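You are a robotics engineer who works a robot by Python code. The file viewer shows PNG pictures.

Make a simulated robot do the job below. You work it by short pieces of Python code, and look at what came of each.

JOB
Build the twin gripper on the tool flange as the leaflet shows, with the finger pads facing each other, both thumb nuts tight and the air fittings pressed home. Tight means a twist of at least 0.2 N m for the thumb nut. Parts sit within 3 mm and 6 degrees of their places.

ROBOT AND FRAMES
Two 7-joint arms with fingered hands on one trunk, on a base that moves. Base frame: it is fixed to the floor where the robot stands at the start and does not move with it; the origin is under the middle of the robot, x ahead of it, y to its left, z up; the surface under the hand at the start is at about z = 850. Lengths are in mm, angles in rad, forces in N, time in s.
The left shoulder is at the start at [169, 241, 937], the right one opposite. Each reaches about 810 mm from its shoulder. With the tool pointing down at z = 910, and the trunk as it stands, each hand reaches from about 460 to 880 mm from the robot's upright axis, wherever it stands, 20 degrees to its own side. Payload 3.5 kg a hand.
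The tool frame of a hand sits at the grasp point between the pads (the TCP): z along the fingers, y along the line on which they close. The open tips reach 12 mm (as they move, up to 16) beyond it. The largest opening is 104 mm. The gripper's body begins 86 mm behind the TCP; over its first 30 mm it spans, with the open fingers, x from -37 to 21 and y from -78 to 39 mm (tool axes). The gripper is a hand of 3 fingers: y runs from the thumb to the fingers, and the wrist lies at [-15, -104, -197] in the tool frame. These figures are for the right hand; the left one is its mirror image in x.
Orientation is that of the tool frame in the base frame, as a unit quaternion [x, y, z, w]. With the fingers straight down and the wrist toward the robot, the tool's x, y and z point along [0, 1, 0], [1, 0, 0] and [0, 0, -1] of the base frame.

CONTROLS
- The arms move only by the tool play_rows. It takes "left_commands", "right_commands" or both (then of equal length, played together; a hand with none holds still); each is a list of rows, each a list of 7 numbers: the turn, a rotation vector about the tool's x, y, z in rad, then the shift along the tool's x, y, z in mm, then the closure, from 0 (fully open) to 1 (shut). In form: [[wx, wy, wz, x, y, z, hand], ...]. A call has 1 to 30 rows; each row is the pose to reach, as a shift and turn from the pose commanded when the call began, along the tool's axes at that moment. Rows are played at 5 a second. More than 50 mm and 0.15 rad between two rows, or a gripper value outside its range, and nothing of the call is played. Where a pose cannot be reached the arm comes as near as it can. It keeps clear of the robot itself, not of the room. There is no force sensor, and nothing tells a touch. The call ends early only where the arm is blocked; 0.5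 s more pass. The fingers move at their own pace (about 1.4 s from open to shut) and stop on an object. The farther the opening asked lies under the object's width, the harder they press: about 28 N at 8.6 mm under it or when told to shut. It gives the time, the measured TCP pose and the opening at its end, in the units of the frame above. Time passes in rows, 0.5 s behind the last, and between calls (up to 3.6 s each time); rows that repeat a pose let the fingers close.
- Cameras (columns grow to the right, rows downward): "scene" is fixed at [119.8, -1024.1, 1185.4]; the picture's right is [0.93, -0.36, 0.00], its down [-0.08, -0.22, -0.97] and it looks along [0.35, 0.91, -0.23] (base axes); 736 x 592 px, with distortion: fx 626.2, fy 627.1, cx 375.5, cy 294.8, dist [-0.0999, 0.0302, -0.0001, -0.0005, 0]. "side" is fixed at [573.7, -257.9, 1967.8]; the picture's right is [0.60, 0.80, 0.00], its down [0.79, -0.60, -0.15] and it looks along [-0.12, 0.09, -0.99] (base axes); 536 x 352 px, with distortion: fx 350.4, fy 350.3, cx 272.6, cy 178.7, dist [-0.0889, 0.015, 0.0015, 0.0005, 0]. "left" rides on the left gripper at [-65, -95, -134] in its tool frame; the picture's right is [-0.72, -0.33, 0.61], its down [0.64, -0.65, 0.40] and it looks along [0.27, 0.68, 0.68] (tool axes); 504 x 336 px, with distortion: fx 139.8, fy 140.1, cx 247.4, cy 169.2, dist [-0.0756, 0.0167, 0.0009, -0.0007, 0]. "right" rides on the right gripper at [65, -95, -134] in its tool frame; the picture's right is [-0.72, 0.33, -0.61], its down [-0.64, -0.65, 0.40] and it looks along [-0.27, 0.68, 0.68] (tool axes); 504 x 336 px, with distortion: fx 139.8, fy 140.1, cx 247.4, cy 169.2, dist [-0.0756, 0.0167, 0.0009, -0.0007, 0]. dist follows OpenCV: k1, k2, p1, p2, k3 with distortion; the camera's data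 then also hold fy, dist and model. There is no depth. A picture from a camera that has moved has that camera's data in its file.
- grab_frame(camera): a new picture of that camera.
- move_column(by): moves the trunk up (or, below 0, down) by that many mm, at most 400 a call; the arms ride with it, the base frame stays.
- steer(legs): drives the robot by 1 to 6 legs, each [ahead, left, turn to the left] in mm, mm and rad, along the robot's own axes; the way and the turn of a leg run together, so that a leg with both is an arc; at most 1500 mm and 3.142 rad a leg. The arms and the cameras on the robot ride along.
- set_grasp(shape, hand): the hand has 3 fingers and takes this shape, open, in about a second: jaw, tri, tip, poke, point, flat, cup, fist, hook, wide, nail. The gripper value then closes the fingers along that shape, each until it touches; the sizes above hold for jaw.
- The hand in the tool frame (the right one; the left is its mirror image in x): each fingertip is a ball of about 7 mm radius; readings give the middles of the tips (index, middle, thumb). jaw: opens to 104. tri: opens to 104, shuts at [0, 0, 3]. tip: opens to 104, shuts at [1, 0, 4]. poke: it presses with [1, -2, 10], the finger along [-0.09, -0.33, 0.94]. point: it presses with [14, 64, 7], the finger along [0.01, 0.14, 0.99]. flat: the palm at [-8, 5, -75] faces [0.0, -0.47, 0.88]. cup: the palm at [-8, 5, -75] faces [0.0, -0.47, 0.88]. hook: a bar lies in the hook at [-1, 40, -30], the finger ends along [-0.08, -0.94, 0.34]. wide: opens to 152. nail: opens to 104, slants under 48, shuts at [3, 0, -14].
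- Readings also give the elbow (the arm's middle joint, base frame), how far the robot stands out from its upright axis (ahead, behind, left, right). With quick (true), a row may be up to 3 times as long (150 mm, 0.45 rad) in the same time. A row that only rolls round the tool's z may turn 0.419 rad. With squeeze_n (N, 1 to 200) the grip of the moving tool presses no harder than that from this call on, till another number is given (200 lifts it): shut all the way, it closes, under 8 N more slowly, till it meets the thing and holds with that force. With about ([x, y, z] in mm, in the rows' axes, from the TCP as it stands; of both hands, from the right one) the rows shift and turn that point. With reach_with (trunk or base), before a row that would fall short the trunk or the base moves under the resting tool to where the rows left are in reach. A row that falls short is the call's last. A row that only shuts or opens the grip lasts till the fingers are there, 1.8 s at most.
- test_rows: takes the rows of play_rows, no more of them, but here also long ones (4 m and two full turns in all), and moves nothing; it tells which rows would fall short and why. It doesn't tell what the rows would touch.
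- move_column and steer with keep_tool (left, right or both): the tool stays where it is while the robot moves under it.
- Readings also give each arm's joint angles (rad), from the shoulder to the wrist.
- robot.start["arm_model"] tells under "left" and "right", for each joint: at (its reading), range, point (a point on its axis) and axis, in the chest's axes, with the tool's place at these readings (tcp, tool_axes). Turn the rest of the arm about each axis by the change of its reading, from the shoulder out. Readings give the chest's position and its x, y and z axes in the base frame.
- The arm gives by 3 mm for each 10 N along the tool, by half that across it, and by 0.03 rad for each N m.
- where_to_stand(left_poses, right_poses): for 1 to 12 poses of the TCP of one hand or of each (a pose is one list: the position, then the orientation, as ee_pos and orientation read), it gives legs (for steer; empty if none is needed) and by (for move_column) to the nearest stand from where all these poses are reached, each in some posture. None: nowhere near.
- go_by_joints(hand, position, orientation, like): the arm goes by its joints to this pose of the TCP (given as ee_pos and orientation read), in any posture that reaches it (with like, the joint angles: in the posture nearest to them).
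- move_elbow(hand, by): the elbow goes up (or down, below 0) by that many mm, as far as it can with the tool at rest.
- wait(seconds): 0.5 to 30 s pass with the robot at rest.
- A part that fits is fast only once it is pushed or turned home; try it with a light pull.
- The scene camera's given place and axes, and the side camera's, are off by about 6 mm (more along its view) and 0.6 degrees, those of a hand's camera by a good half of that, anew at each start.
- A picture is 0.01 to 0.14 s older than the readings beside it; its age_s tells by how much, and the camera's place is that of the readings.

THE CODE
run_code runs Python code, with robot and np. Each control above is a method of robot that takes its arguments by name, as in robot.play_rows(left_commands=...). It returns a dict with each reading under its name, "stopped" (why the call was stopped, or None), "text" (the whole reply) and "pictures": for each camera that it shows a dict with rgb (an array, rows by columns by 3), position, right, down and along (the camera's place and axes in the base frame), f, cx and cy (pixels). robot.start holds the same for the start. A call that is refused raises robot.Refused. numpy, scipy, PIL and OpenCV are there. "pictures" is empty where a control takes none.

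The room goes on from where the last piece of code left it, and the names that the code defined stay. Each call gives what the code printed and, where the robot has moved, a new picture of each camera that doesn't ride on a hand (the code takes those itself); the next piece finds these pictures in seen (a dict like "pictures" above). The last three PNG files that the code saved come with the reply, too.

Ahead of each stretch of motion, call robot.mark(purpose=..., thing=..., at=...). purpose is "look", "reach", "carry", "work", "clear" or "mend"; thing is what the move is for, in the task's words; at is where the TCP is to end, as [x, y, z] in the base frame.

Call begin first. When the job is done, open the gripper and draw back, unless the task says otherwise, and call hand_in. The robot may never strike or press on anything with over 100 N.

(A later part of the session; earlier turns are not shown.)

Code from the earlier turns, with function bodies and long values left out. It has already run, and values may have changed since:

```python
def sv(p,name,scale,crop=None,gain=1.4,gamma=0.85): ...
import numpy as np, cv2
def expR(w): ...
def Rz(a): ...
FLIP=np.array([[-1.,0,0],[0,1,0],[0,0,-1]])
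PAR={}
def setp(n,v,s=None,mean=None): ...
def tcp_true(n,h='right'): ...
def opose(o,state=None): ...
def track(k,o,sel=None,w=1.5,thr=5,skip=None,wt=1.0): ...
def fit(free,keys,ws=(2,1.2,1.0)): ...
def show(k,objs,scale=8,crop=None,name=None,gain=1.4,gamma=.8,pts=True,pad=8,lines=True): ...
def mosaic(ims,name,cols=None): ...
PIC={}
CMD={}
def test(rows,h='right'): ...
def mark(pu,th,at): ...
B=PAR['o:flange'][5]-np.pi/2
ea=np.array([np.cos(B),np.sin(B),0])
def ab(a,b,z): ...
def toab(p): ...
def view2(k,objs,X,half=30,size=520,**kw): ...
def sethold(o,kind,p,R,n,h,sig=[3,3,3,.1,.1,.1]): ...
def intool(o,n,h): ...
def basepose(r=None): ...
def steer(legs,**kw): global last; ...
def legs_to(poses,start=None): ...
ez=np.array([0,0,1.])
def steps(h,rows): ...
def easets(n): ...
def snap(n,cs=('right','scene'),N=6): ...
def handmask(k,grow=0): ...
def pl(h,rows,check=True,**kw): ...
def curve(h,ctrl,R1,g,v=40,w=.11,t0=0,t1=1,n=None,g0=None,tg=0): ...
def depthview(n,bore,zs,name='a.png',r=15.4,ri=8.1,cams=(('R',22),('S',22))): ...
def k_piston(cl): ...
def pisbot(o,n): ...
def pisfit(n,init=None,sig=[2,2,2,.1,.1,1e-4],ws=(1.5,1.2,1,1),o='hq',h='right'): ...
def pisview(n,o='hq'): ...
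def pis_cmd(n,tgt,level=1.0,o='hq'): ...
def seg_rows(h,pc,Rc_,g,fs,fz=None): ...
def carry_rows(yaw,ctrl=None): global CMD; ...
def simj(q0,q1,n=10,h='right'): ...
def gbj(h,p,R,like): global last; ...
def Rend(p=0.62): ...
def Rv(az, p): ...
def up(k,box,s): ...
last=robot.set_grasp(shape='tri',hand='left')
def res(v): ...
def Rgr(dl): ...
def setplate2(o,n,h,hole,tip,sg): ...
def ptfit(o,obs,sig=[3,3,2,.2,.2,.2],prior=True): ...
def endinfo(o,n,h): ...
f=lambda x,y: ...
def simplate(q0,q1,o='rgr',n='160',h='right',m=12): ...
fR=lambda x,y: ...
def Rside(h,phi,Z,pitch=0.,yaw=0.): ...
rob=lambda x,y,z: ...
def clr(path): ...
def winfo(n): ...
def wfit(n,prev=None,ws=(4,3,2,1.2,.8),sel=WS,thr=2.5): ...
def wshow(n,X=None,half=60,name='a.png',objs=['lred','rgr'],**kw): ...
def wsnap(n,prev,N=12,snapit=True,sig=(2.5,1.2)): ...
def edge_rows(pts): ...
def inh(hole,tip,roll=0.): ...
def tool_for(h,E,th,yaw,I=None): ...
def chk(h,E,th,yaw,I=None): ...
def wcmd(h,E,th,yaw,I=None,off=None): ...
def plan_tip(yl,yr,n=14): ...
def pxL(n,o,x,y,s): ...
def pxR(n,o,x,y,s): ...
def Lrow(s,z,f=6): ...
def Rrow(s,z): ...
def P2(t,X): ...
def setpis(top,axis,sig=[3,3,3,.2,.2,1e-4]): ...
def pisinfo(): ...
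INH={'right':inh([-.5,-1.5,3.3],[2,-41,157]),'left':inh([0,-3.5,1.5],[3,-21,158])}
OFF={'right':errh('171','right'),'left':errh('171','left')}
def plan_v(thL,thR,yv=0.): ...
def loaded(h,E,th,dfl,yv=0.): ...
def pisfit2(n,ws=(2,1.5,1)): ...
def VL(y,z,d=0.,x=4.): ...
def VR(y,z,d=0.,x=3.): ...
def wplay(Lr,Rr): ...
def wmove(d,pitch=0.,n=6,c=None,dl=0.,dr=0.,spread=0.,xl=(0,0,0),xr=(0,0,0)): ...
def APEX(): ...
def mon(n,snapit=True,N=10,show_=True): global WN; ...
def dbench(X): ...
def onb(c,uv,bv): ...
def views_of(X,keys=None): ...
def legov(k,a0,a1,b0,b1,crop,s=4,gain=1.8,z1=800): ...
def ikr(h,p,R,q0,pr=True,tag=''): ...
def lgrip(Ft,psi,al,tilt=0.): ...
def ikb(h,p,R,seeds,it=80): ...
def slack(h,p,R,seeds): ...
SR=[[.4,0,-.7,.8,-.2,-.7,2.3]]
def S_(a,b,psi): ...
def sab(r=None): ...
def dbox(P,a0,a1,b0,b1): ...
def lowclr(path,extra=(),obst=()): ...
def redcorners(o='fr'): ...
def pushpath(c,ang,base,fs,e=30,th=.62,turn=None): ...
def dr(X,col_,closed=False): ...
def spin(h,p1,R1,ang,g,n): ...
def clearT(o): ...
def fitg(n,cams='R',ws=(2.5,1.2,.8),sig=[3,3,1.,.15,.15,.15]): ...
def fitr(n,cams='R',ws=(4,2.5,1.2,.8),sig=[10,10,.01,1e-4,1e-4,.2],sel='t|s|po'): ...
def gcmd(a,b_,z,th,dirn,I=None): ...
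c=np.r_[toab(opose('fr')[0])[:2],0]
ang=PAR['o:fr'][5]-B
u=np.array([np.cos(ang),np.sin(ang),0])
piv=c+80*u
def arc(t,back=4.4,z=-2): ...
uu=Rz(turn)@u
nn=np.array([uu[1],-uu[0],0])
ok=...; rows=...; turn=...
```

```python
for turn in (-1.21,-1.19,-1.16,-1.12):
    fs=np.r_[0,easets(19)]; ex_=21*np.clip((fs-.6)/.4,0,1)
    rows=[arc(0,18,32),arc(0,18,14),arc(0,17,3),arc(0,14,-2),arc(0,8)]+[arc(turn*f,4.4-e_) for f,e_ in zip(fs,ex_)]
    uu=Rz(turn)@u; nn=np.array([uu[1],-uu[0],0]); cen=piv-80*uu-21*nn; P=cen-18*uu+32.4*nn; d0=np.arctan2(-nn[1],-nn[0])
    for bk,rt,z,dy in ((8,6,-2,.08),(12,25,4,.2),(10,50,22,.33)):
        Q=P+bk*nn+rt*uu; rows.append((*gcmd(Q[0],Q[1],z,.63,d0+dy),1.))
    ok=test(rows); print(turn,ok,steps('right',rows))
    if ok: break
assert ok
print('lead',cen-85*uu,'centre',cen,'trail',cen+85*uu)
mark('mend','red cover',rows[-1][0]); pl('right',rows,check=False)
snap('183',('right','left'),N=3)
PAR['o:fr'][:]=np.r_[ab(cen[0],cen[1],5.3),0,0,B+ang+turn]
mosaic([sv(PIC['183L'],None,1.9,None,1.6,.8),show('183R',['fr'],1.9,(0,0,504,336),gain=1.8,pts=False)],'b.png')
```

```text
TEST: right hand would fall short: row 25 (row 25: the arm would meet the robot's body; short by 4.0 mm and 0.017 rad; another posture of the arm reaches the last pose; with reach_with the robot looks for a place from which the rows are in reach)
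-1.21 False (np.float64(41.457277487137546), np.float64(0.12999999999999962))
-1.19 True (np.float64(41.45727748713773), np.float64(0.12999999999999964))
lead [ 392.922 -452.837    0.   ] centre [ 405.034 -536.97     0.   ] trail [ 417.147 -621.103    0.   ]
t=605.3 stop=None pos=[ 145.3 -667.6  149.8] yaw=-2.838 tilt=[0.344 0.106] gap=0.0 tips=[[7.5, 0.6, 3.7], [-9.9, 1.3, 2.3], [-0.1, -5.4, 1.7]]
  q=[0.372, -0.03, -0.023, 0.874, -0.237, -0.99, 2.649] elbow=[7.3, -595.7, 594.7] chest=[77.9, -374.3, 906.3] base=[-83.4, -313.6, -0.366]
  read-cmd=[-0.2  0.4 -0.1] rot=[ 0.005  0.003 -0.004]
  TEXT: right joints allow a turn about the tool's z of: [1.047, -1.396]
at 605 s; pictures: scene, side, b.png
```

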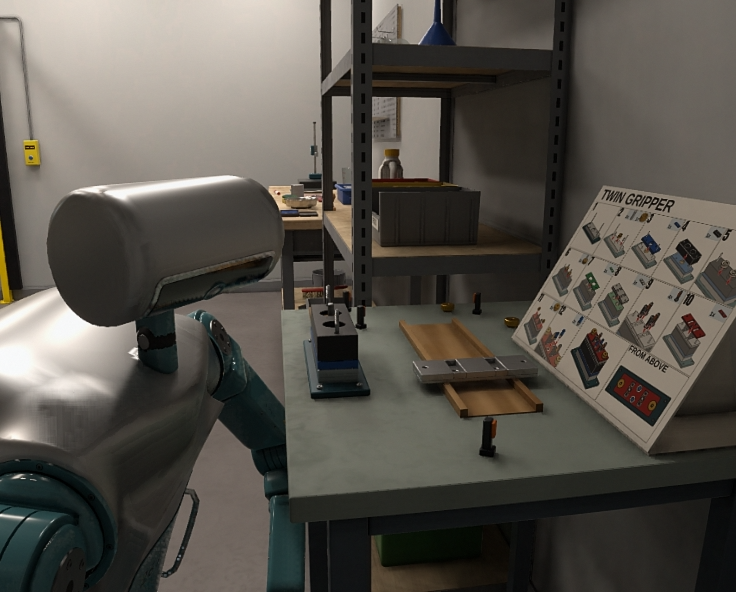

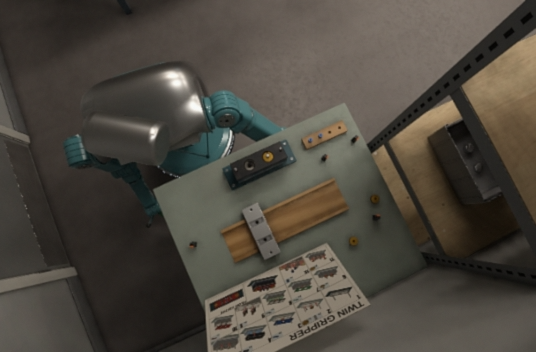

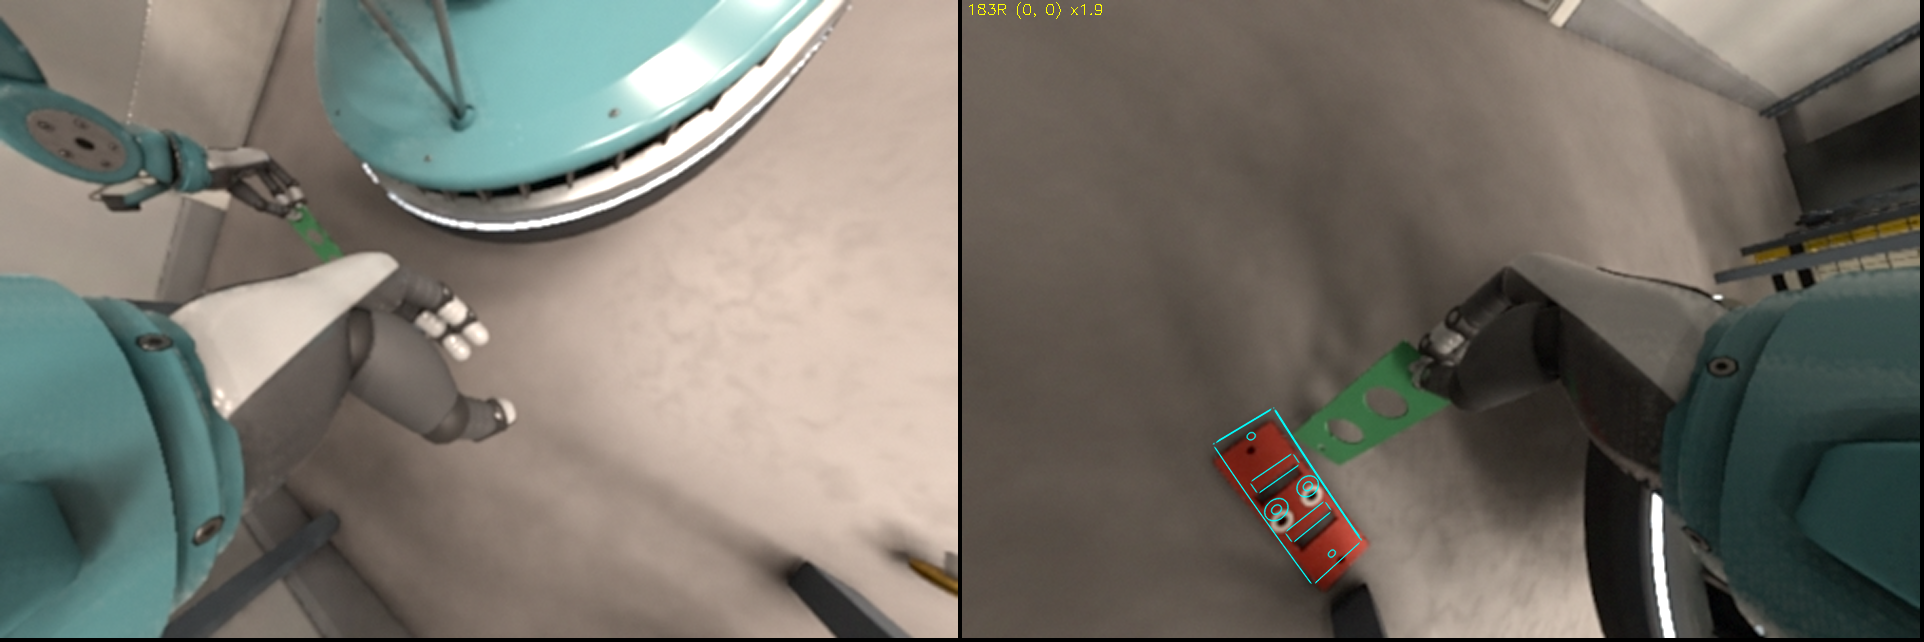

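```python
PAR['o:fr'][:2]=ab(406,-524,5.3)[:2]
fitr('183',sig=[10,10,3,1e-4,1e-4,.2]); fitg('183')
im=legov('183R',381,416,-411,-376,(150,270,250,336),9,gain=2.5,z1=200)
mosaic([view2('183R',['fr','rgr'],opose('fr')[0]+[-30,0,30],half=(70,60),size=900,gain=2),im],'a.png')
```

```text
red ab [ 404.8 -525.3    5.9] ang -1.368 tilt [0. 0.]
rgr hole [-1.  -2.4  2.3] tip [ -1.  -44.6 154.5] roll 0.019
gasket edge ab [[355.1, -547.5, 22.1], [382.1, -596.6, 21.5]] th 0.639
at 605 s; pictures: a.png
```

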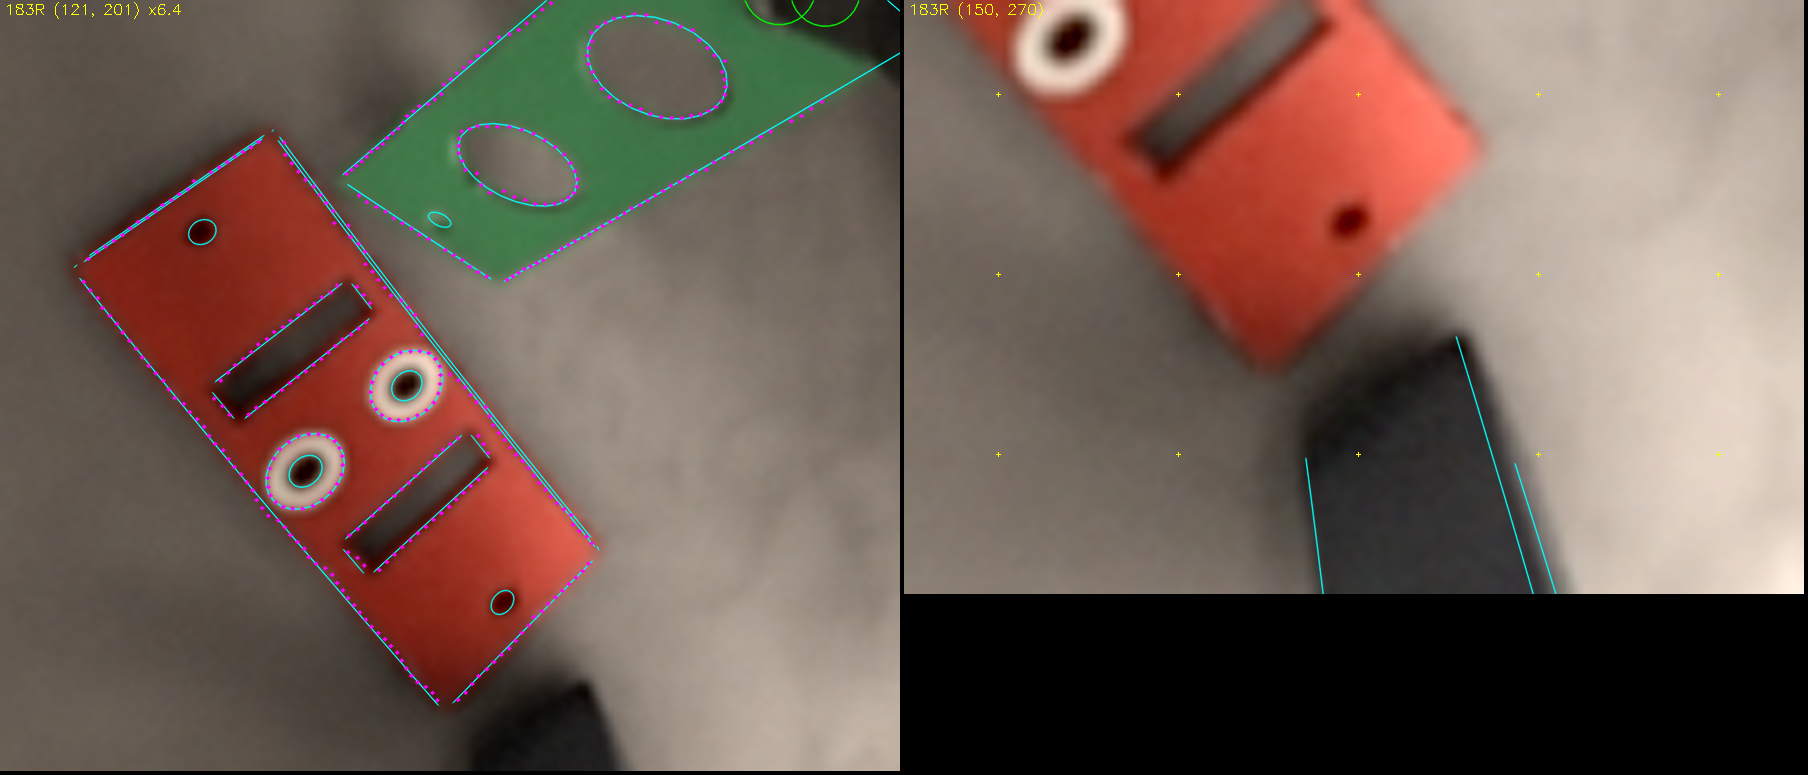

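```python
LEG=(397.,-412.)
def standfor(Ft,psi): v=np.array(LEG)-Rz(psi)[:2,:2]@np.array(Ft); return (v[0],v[1],psi)
F1b=standfor((368,55),.3); F1=S_(*F1b); print(np.round(F1b,2))
L,path=legs_to([S_(15,-510,.05),F1]); b,Z=basepose()
exs=[((np.array(last['left_ee_pos'])-b)@Z,60),((np.array(last['right_ee_pos'])-b)@Z,60),((np.array(last['left_elbow'])-b)@Z,60)]
print(np.round(L,2),lowclr(path,exs,redcorners()))
L,path=legs_to([F1]); print(np.round(L,2),lowclr(path,exs,redcorners()))
q=SR[0]
for a_,b_,z,th,dr_ in [(424,-622,-2,.63,1.77),(399,-582,-2,.63,1.57),(399,-582,-5,.4,1.57),(399,-575,-5,.75,1.57),(398,-520,20,.7,1.57),(398,-455,75,1.1,1.57)]:
    E=Rz(-F1b[2])@np.array([a_-F1b[0],b_-F1b[1],z]); p,R=tool_for('right',E,th,dr_-F1b[2]-np.pi/2); q,e,P_=ikr('right',p,R,q); print('  ',round(np.hypot(*p[:2])),slack('right',p,R,[q]))
```

```text
[  61.69 -573.29    0.3 ]
[[  39.19 -184.4     0.2 ]
 [  35.05  -70.64    0.25]] {'chest': 10, 'base_leg': 118, 'wall': 423, 'hand_leg': 43, 'base_obj': 84}
[[  58.21 -256.29    0.45]] {'chest': 10, 'base_leg': 118, 'wall': 424, 'hand_leg': 55, 'base_obj': 84}
 right tcp [ 324. -249.  127.] [ 0.37  0.02 -0.15  0.73 -0.44 -0.7   2.12] err 0.0 wrist [ 309. -222.  348.] elb [ 176. -243.  594.] cam [ 390. -212.  287.]
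   409 20
 right tcp [ 293. -200.  127.] [ 0.31 -0.13 -0.02  0.74 -0.63 -0.73  2.33] err 0.0 wrist [ 284. -171.  348.] elb [ 161. -203.  598.] cam [ 365. -177.  287.]
   355 20
 right tcp [ 303. -170.  142.] [ 0.48 -0.23 -0.16  0.46 -0.87 -0.97  2.7 ] err 0.0 wrist [308. -92. 352.] elb [ 213. -168.  604.] cam [ 385. -113.  288.]
   347 5
 right tcp [ 291. -207.  111.] [ 0.35 -0.1   0.11  0.61 -0.5  -0.52  2.15] err 0.0 wrist [ 273. -203.  334.] elb [ 173. -214.  596.] cam [ 357. -203.  275.]
   357 10
 right tcp [ 308. -149.  142.] [ 0.29 -0.15 -0.14  0.83 -0.54 -0.79  2.35] err 0.0 wrist [ 294. -134.  365.] elb [ 154. -192.  600.] cam [ 377. -137.  304.]
   342 20
 right tcp [ 316. -124.  147.] [ 0.25  0.   -0.23  0.86  0.21 -0.52  1.87] err 0.0 wrist [ 275. -193.  356.] elb [ 141. -236.  597.] cam [ 365. -175.  309.]
   339 20
at 605 s; pictures: none, as the robot has not moved
```

```python
INH['right']=intool('rgr','183','right')
mark('mend','red cover',ab(415,-640,150)); steer(L); print(sab())
c=np.r_[toab(opose('fr')[0])[:2],0]; hd0=PAR['o:fr'][5]-B+np.pi; cor=c+150*np.array([np.sin(hd0),-np.cos(hd0),0])
def endp(t,back,z):
    Q=Rz(t); cc=cor+Q@(c-cor); d=np.array([np.cos(hd0+t),np.sin(hd0+t),0]); P=cc-(85+back)*d; return (*gcmd(P[0],P[1],z,.63,hd0+t),1.)
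p1,R1,_=endp(0,22,14)
rows=curve('right',[p1+[0,0,25],p1],R1,1.,v=30)+[endp(0,18,3),endp(0,14,-2),endp(0,7,-2)]+[endp(-.185*f,4.4,-2) for f in np.r_[0,easets(7)]]
print(len(rows),steps('right',rows),toab(rows[-1][0]))
mark('mend','red cover',rows[-1][0]); pl('right',rows)
snap('184',('right','left'),N=3)
cc=cor+Rz(-.185)@(c-cor); PAR['o:fr'][:]=np.r_[ab(cc[0],cc[1],5.3),0,0,B+hd0-np.pi-.185]; print(cc)
mosaic([show('184L',['fr'],1.9,(0,0,504,336),gain=1.8,pts=False),show('184R',['fr'],1.9,(0,0,504,336),gain=1.8,pts=False)],'b.png')
```

```text
t=607.3 stop=None pos=[ 300.4 -789.7  149.2] yaw=-2.384 tilt=[0.263 0.246] gap=0.0 tips=[[7.5, 0.6, 3.7], [-9.9, 1.3, 2.3], [-0.1, -5.4, 1.7]]
  q=[0.372, -0.03, -0.023, 0.874, -0.237, -0.99, 2.649] elbow=[138.3, -784.6, 596.1] chest=[110.5, -556.2, 906.0] base=[-60.4, -573.4, 0.088]
  read-cmd=[-0.4  0.3 -0.1] rot=[ 0.003  0.005 -0.004]
t=607.3 stop=None pos=[ 221.1 -355.   270.2] yaw=-1.737 tilt=[0.076 0.472] gap=40.6 tips=[[-8.4, 28.3, 3.1], [9.1, 27.7, 4.7], [0.1, -29.0, 3.4]]
  q=[0.918, 0.667, -1.74, 1.698, 0.44, -0.876, -0.356] elbow=[192.3, -146.3, 663.0] chest=[110.5, -556.2, 906.0] base=[-60.4, -573.4, 0.088]
  read-cmd=[-0.5 -1.1 -0.5] rot=[0.009 0.    0.004]
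[436.0, 240.0, 473.0, 308.0]
[  63.    -573.1      0.302]
20 (np.float64(11.704699910719645), np.float64(0.1016947999063424)) [ 407.  -684.8  125.9]
t=611.6 stop=None pos=[ 250.2 -757.8  127.7] yaw=-1.753 tilt=[0.071 0.347] gap=0.0 tips=[[7.5, 0.6, 3.7], [-10.9, 2.1, 3.5], [-0.7, -5.4, 2.5]]
  q=[0.305, -0.024, -0.236, 0.77, -0.459, -0.782, 2.435] elbow=[118.2, -783.5, 592.8] chest=[110.4, -556.7, 906.1] base=[-58.6, -572.7, 0.087]
  read-cmd=[-1.8 -2.1  1.8] rot=[ 0.003  0.004 -0.003]
  TEXT: right joints allow a turn about the tool's z of: [0.873, -0.873]
[ 401.759 -497.757    0.   ]
at 612 s; pictures: scene, side, b.png
```

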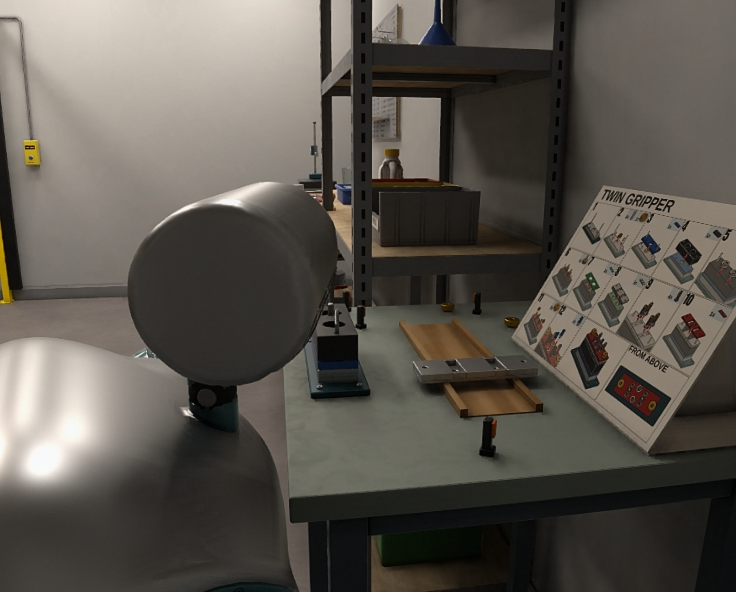

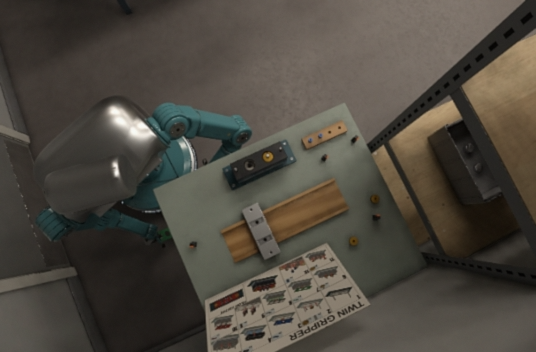

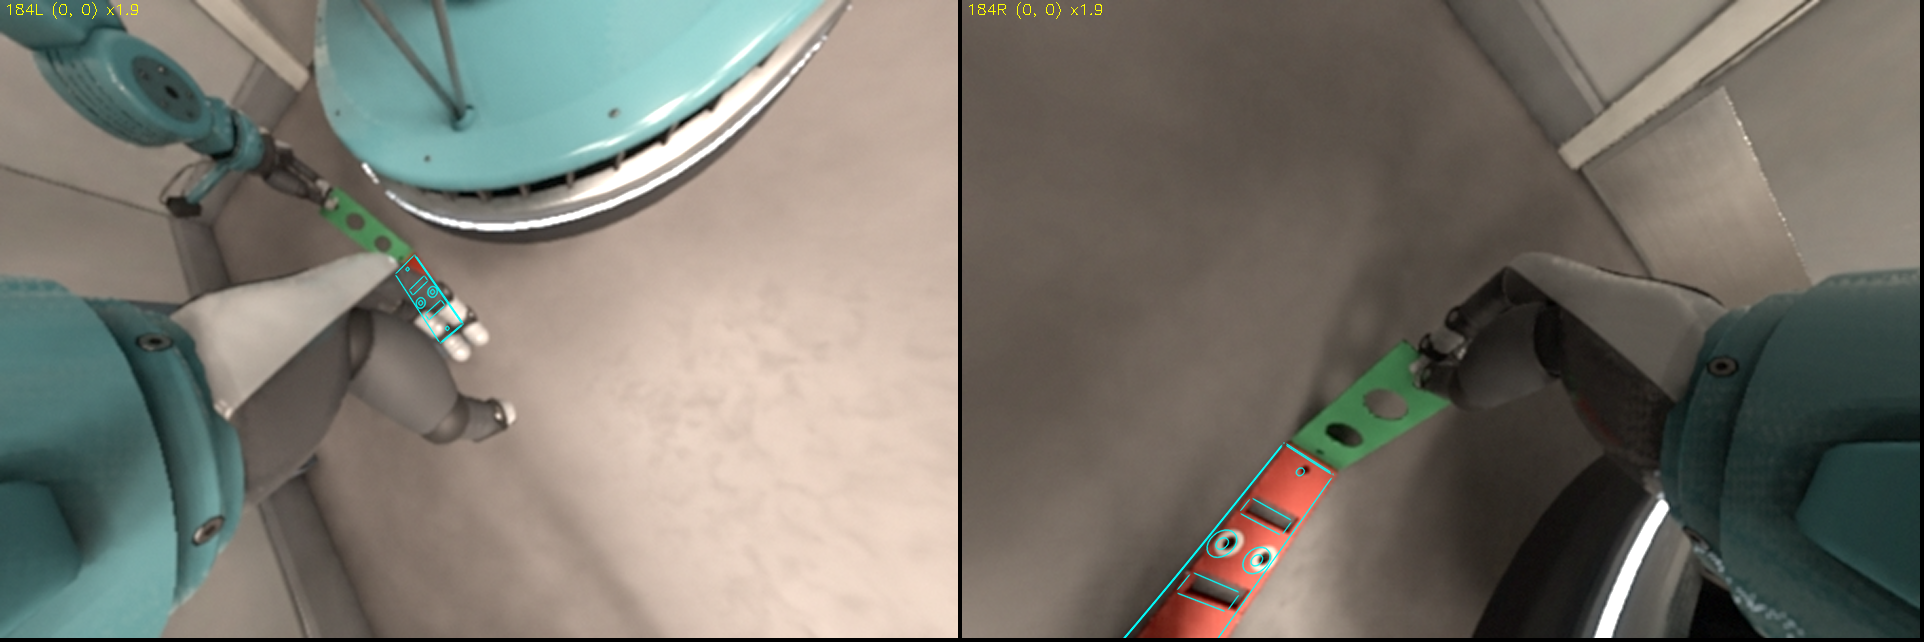

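```python
fitr('184',sig=[10,10,3,.02,.02,.2]); fitg('184')
print(toab(tcp_true('184','right')[0]),toab(CMD['right'][0]+OFF['right']))
mosaic([view2('184R',['fr','rgr'],ab(400,-585,5),half=(45,40),size=700,gain=2,lines=True),view2('184R',[],ab(400,-585,5),half=(30,25),size=700,gain=2,lines=False),view2('184L',[],ab(400,-585,5),half=(20,25),size=500,gain=2,lines=False)],'a.png')
```

```text
red ab [ 400.3 -500.5    5.6] ang -1.586 tilt [ 0.002 -0.083]
rgr hole [-1.4 -4.1  2. ] tip [ -2.5 -49.2 153.5] roll 0.009
gasket edge ab [[372.4, -587.9, 1.8], [428.4, -586.5, 1.4]] th 0.650
[ 405.2 -687.3  127.8] [ 406.  -683.2  127. ]
at 612 s; pictures: a.png
```

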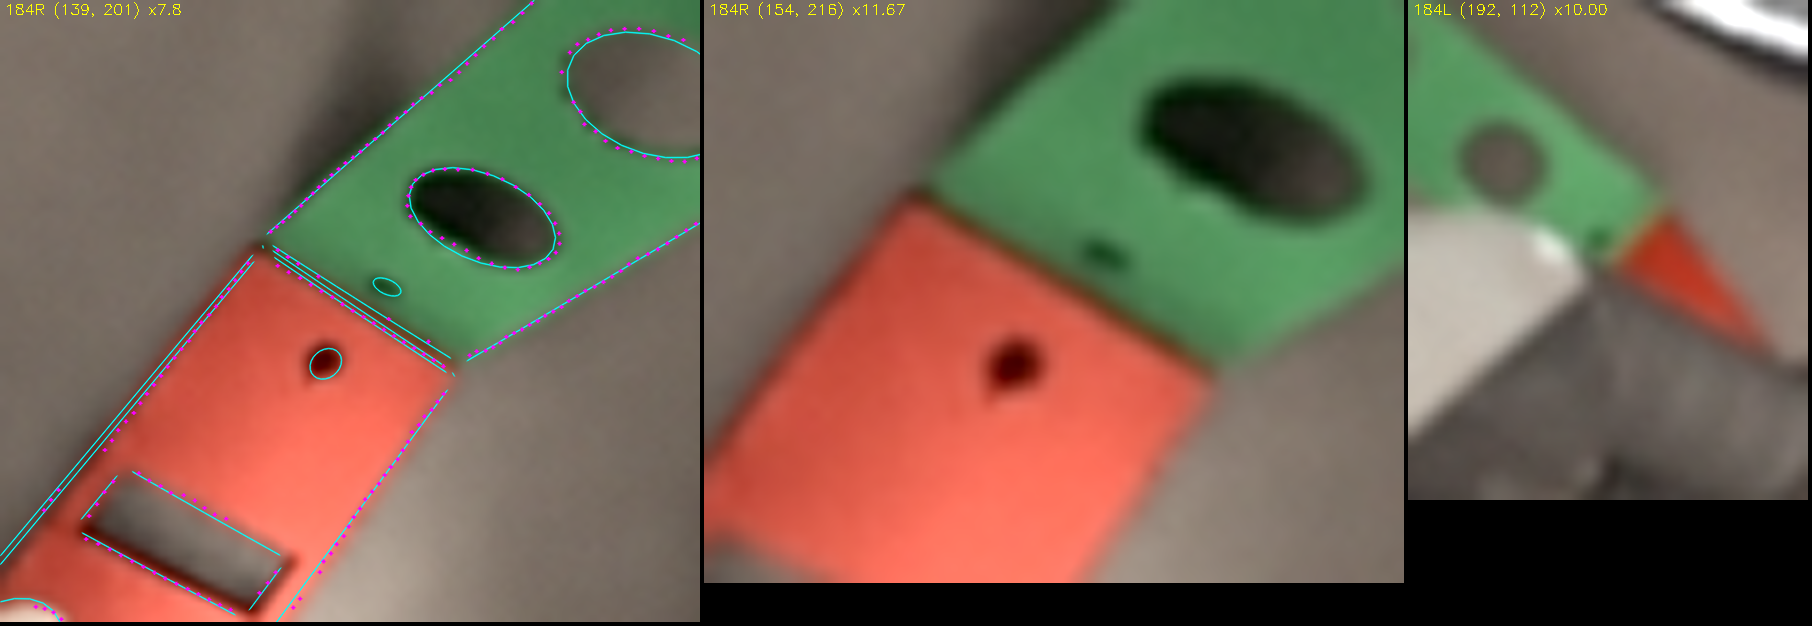

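```python
PAR['o:fr'][2:5]=[5.3,0,0]; fitr('184')
pT,RT=opose('rgr','184'); T0=pT+85*RT[:,0]; P0,R0=CMD['right']; piv_=T0+(P0+OFF['right']-tcp_true('184','right')[0])-OFF['right']
th0=np.arccos(-RT[2,0]); print(th0,toab(piv_))
def scr(th,over,defl=0.,shift=(0,0,0)):
    Q=expR((th-th0)*ea); ax=Q@RT[:,0]
    return (piv_+Q@(P0-piv_)+over*ax+Rz(B)@np.array(shift,float),Q@R0@expR([defl,0,0]),1.)
print(toab(scr(.33,0)[0]),toab(scr(.8,0)[0]))
seq=[(.62,0,0),(.55,1,.03),(.47,2,.07),(.40,3,.11),(.35,4,.14),(.33,5,.15),(.35,5,.15),(.41,5,.13),(.49,5,.1),(.57,5,.07),(.65,5,.04),(.72,5,.02),(.77,5,0),(.8,5,0),(.8,5,0)]
rows=[scr(*s) for s in seq]; print(steps('right',rows))
mark('mend','red cover',rows[-1][0]); pl('right',rows)
snap('185',('right','left'),N=3)
fitg('185',ws=(3,2,1.2,.8)); print(toab(tcp_true('185','right')[0]),toab(CMD['right'][0]+OFF['right']))
mosaic([view2('185R',['fr','rgr'],ab(400,-570,5),half=(55,55),size=700,gain=2,lines=True,pts=False),view2('185R',[],ab(400,-585,5),half=(30,25),size=700,gain=2,lines=False),view2('185L',[],ab(400,-585,5),half=(20,25),size=500,gain=2,lines=False)],'a.png')
```

```text
red ab [ 397.1 -500.8    5.3] ang -1.529 tilt [0. 0.]
0.6503198112079052 [ 402.3 -584.6   -0.3]
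[ 407.  -639.9  151. ] [ 407.  -702.5  109.6]
(np.float64(12.7828244270697), np.float64(0.050029511964387346))
t=615.4 stop=None pos=[ 247.  -769.   106.9] yaw=-1.757 tilt=[0.099 0.476] gap=0.0 tips=[[9.1, 1.0, 4.3], [-9.0, 0.5, 3.6], [-0.3, -6.1, 2.0]]
  q=[0.396, 0.103, -0.501, 0.576, -0.117, -0.536, 2.459] elbow=[146.5, -814.0, 594.0] chest=[110.5, -556.7, 906.0] base=[-58.6, -572.7, 0.087]
  read-cmd=[-1.9  0.5  0.8] rot=[ 0.001  0.008 -0.007]
  TEXT: right joints allow a turn about the tool's z of: [0.349, -0.349]
rgr hole [-0.2 -8.   1.7] tip [ -2.2 -52.  153.4] roll 0.014
gasket edge ab [[372.8, -578.9, -0.9], [428.7, -577.8, -1.7]] th 0.790
[ 404.9 -698.4  107.5] [ 405.9 -697.3  107.1]
at 615 s; pictures: scene, side, a.png
```

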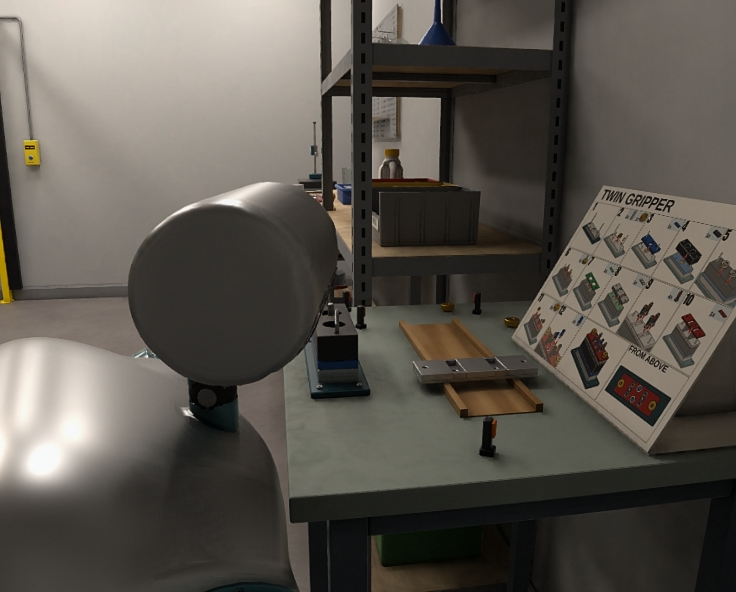

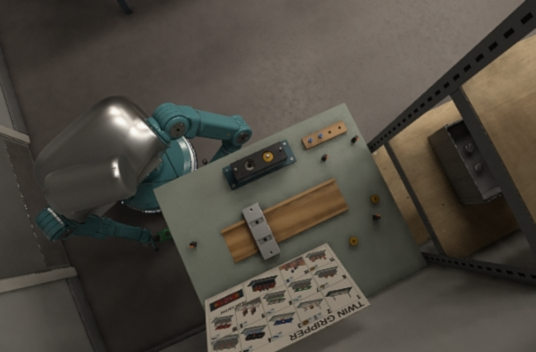

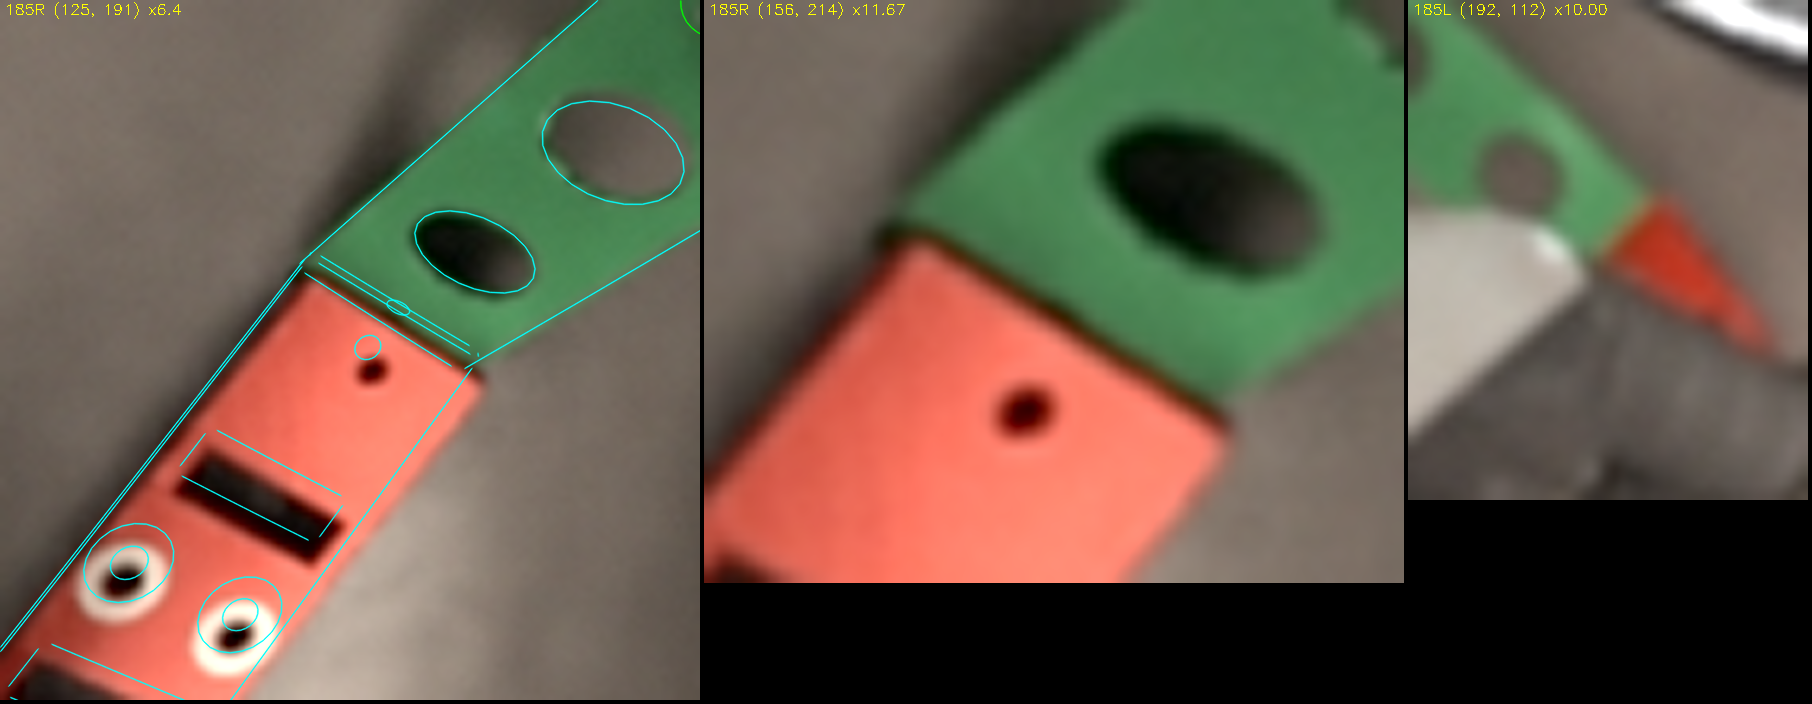

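```python
def fitg(n,cams='R',ws=(2.5,1.2,.8),sig=[3,3,1.,.15,.15,.15],sel='t\\+y|t-y|t\\+x|c',H0=None):
    clearT('rgr')
    if H0 is not None:
        pl_,Rl=intool('rgr',n,'right'); PAR['o:rgr'][:3]+=FLIP.T@(np.array(H0)-(pl_-73*Rl[:,0]))
    setp('o:rgr',PAR['o:rgr'],sig); keys=[]
    for c in cams: handmask(n+c); track(n+c,'rgr',w=ws[0],sel=sel,thr=3); keys.append((n+c,'rgr'))
    fit(['o:rgr'],keys,ws=ws); endinfo('rgr',n,'right')
    p,R=opose('rgr',n); E=np.array([toab(p+R@[85,s*28,0]) for s in (1,-1)]); print('gasket edge ab',E.round(1).tolist(),'th %.3f'%np.arccos(-R[2,0]))
def setred(al,a0=398.,b0=-413.,yaw=0.,sig=[4,4,1.5,.05,.05,.08]):
    # foot in the corner at the leg, raised by al; plate x runs from the foot to the free end
    d=Rz(B+yaw)@np.array([0,1.,0]); u=-d*np.cos(al)+ez*np.sin(al); nr=d*np.sin(al)+ez*np.cos(al); foot=ab(a0,b0,0)-d*5.3*np.sin(al)
    w=np.cross(ez,nr); w=w/max(np.linalg.norm(w),1e-9)*al
    setp('o:fr',np.r_[foot+85*u+5.3*nr,w[0],w[1],B+yaw-np.pi/2],sig)
def redinfo():
    p,R=opose('fr'); print('red foot',[toab(p+R@[-85,s*28,-5.3]).round(1).tolist() for s in (1,-1)],'end',[toab(p+R@[85,s*28,-5.3]).round(1).tolist() for s in (1,-1)],'alpha %.3f'%np.arcsin(R[2,0]))
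fitg('185',sel='t\\+y|t-y|c',H0=[-1,-2.5,2.3],sig=[2,1.5,1.,.15,.15,.15])
setred(.07); fitr('185',ws=(3,2,1.2,.8),sig=[4,4,2,.05,.05,.08],sel='t\\+y|t-y|s|po|h\\+'); redinfo()
mosaic([view2('185R',['fr','rgr'],ab(400,-570,5),half=(85,75),size=1100,gain=2,lines=True,pts=False)],'a.png')
```

```text
rgr hole [-1.8 -3.2  3.7] tip [ -1.3 -55.2 152.9] roll 0.033
gasket edge ab [[373.5, -575.8, 1.2], [429.5, -575.8, 0.3]] th 0.844
red ab [ 395.6 -498.2    8.5] ang -1.559 tilt [-0.037 -0.005]
red foot [[422.7, -413.1, 0.5], [366.7, -413.7, -0.2]] end [[424.7, -583.0, 6.5], [368.7, -583.6, 5.8]] alpha 0.035
at 615 s; pictures: a.png
```

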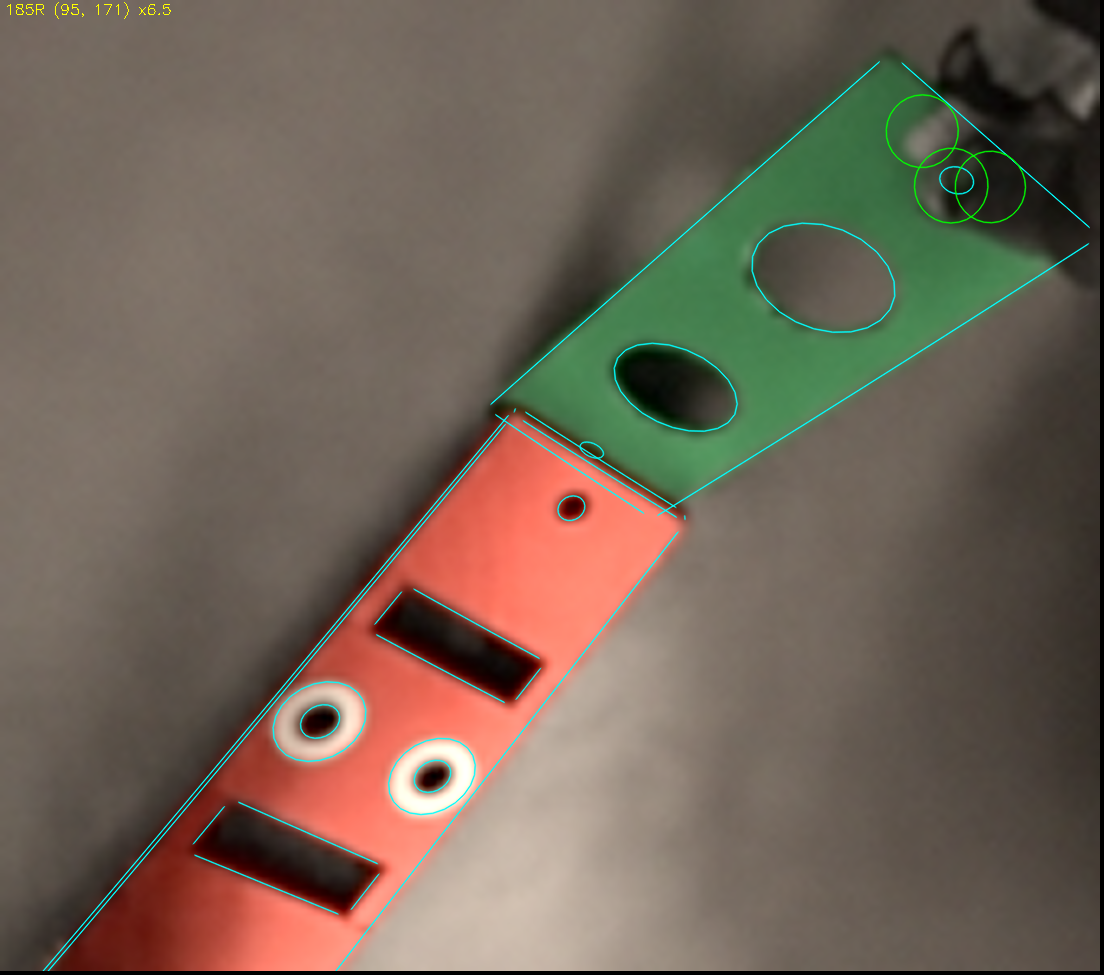

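```python
KW=430.
def gpose(tipD,tipz,beta,defl,a0=397.):
    """gasket tip tipD before the leg and tipz high, rising backward at beta; tool turned by defl for the load"""
    p,R=gcmd(a0,-413-tipD,tipz,np.pi/2-beta,np.pi/2); H=np.array([-1,-2.4,2.3]); R2=R@expR([defl,0,0]); return (p+R@H-R2@H,R2,1.)
def face(al,s,beta,mu=.3,a0=397.):
    e=np.array([5.3*np.sin(al)+170*np.cos(al),170*np.sin(al)]); t=e-s*np.array([np.cos(beta),np.sin(beta)])
    F=.5*np.cos(al)/(np.cos(beta-al)-mu*np.sin(beta-al)); return t,F*(158-s)/KW
OFF['right']=np.array([-1.3,.9,.9])
print(toab(CMD['right'][0]),toab(gpose(163,-1.5,np.pi/2-.8,0,401.5)[0]))
rows=[]
for s,beta,kf,a0 in [(14,.77,.1,401),(20,.77,.25,400.5),(28,.78,.4,400),(37,.79,.55,399),(46,.8,.7,398),(55,.8,.85,397.5),(63,.8,1,397)]:
    al=np.arcsin(s*np.sin(beta)/170); t,df=face(al,s,beta); rows.append(gpose(t[0],-1,beta,df*kf,a0)); print(round(al,2),t.round(),round(df,2))
for al,s,beta in [(.31,66,.8),(.36,68,.79),(.41,69,.77),(.45,70,.75),(.48,70,.74),(.5,70,.73)]:
    t,df=face(al,s,beta); rows.append(gpose(t[0],t[1],beta,df)); print(round(al,2),t.round(),round(df,2))
print(steps('right',rows),test(rows))
b,Z=basepose(); Rl=Z@lgrip((360,175),.26,1.05)[1]
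Lr=curve('left',[rob(258,135,285)],Rl,.72,n=len(rows)); print(steps('left',Lr),test(Lr,'left'))
```

```text
[ 406.9 -698.9  106.1] [ 404.  -693.1  108.4]
0.06 [160.   0.] 0.3
0.08 [156.   0.] 0.27
0.12 [150.   0.] 0.25
0.16 [143.   0.] 0.22
0.2 [136.   0.] 0.2
0.23 [128.   0.] 0.17
0.27 [121.   0.] 0.15
0.31 [118.   5.] 0.14
0.36 [113.  12.] 0.12
0.41 [108.  20.] 0.11
0.45 [104.  26.] 0.11
0.48 [102.  31.] 0.1
0.5 [100.  35.] 0.1
(np.float64(9.713307815668808), np.float64(0.05373088282389794)) True
(np.float64(6.037139547923178), np.float64(0.002648033119978676)) True
at 615 s; pictures: scene, side
```

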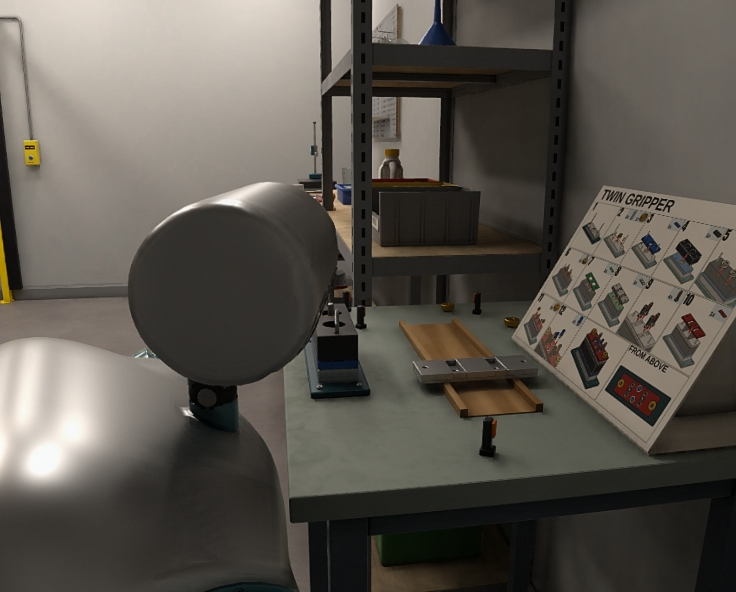

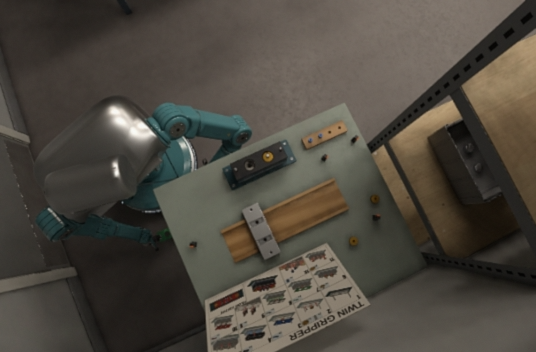

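```python
mark('mend','red cover',rows[-1][0]); pl('right',rows,check=False)
snap('186',('right','left'),N=3)
setred(.5,a0=395); pl_,Rl=INH['right']; tp,tR=tcp_true('186','right'); Rq=expR([-.1,0,0]); H=np.array([-1,-2.4,2.3]); sethold('rgr','green',tp+tR@(H+Rq@(pl_-H)),tR@Rq@Rl,'186','right')
mosaic([view2('186R',['fr','rgr'],ab(400,-570,75),half=(105,85),size=1000,gain=2,lines=True,pts=False),view2('186L',['fr','rgr'],ab(400,-570,75),half=(50,50),size=800,gain=2,lines=True,pts=False)],'a.png')
```

```text
t=618.3 stop=None pos=[ 253.3 -703.3  139.3] yaw=-1.771 tilt=[0.14  0.605] gap=0.0 tips=[[9.0, -0.3, 2.9], [-9.3, 0.5, 1.6], [-0.3, -6.1, 2.0]]
  q=[0.274, 0.141, -0.541, 0.915, 0.017, -0.628, 2.412] elbow=[111.6, -824.6, 601.0] chest=[109.9, -556.8, 907.0] base=[-58.6, -572.7, 0.087]
  read-cmd=[-2.1  1.3 -0.3] rot=[ 0.     0.001 -0.009]
  TEXT: right joints allow a turn about the tool's z of: [0.873, -0.524]
at 618 s; pictures: scene, side, a.png
```

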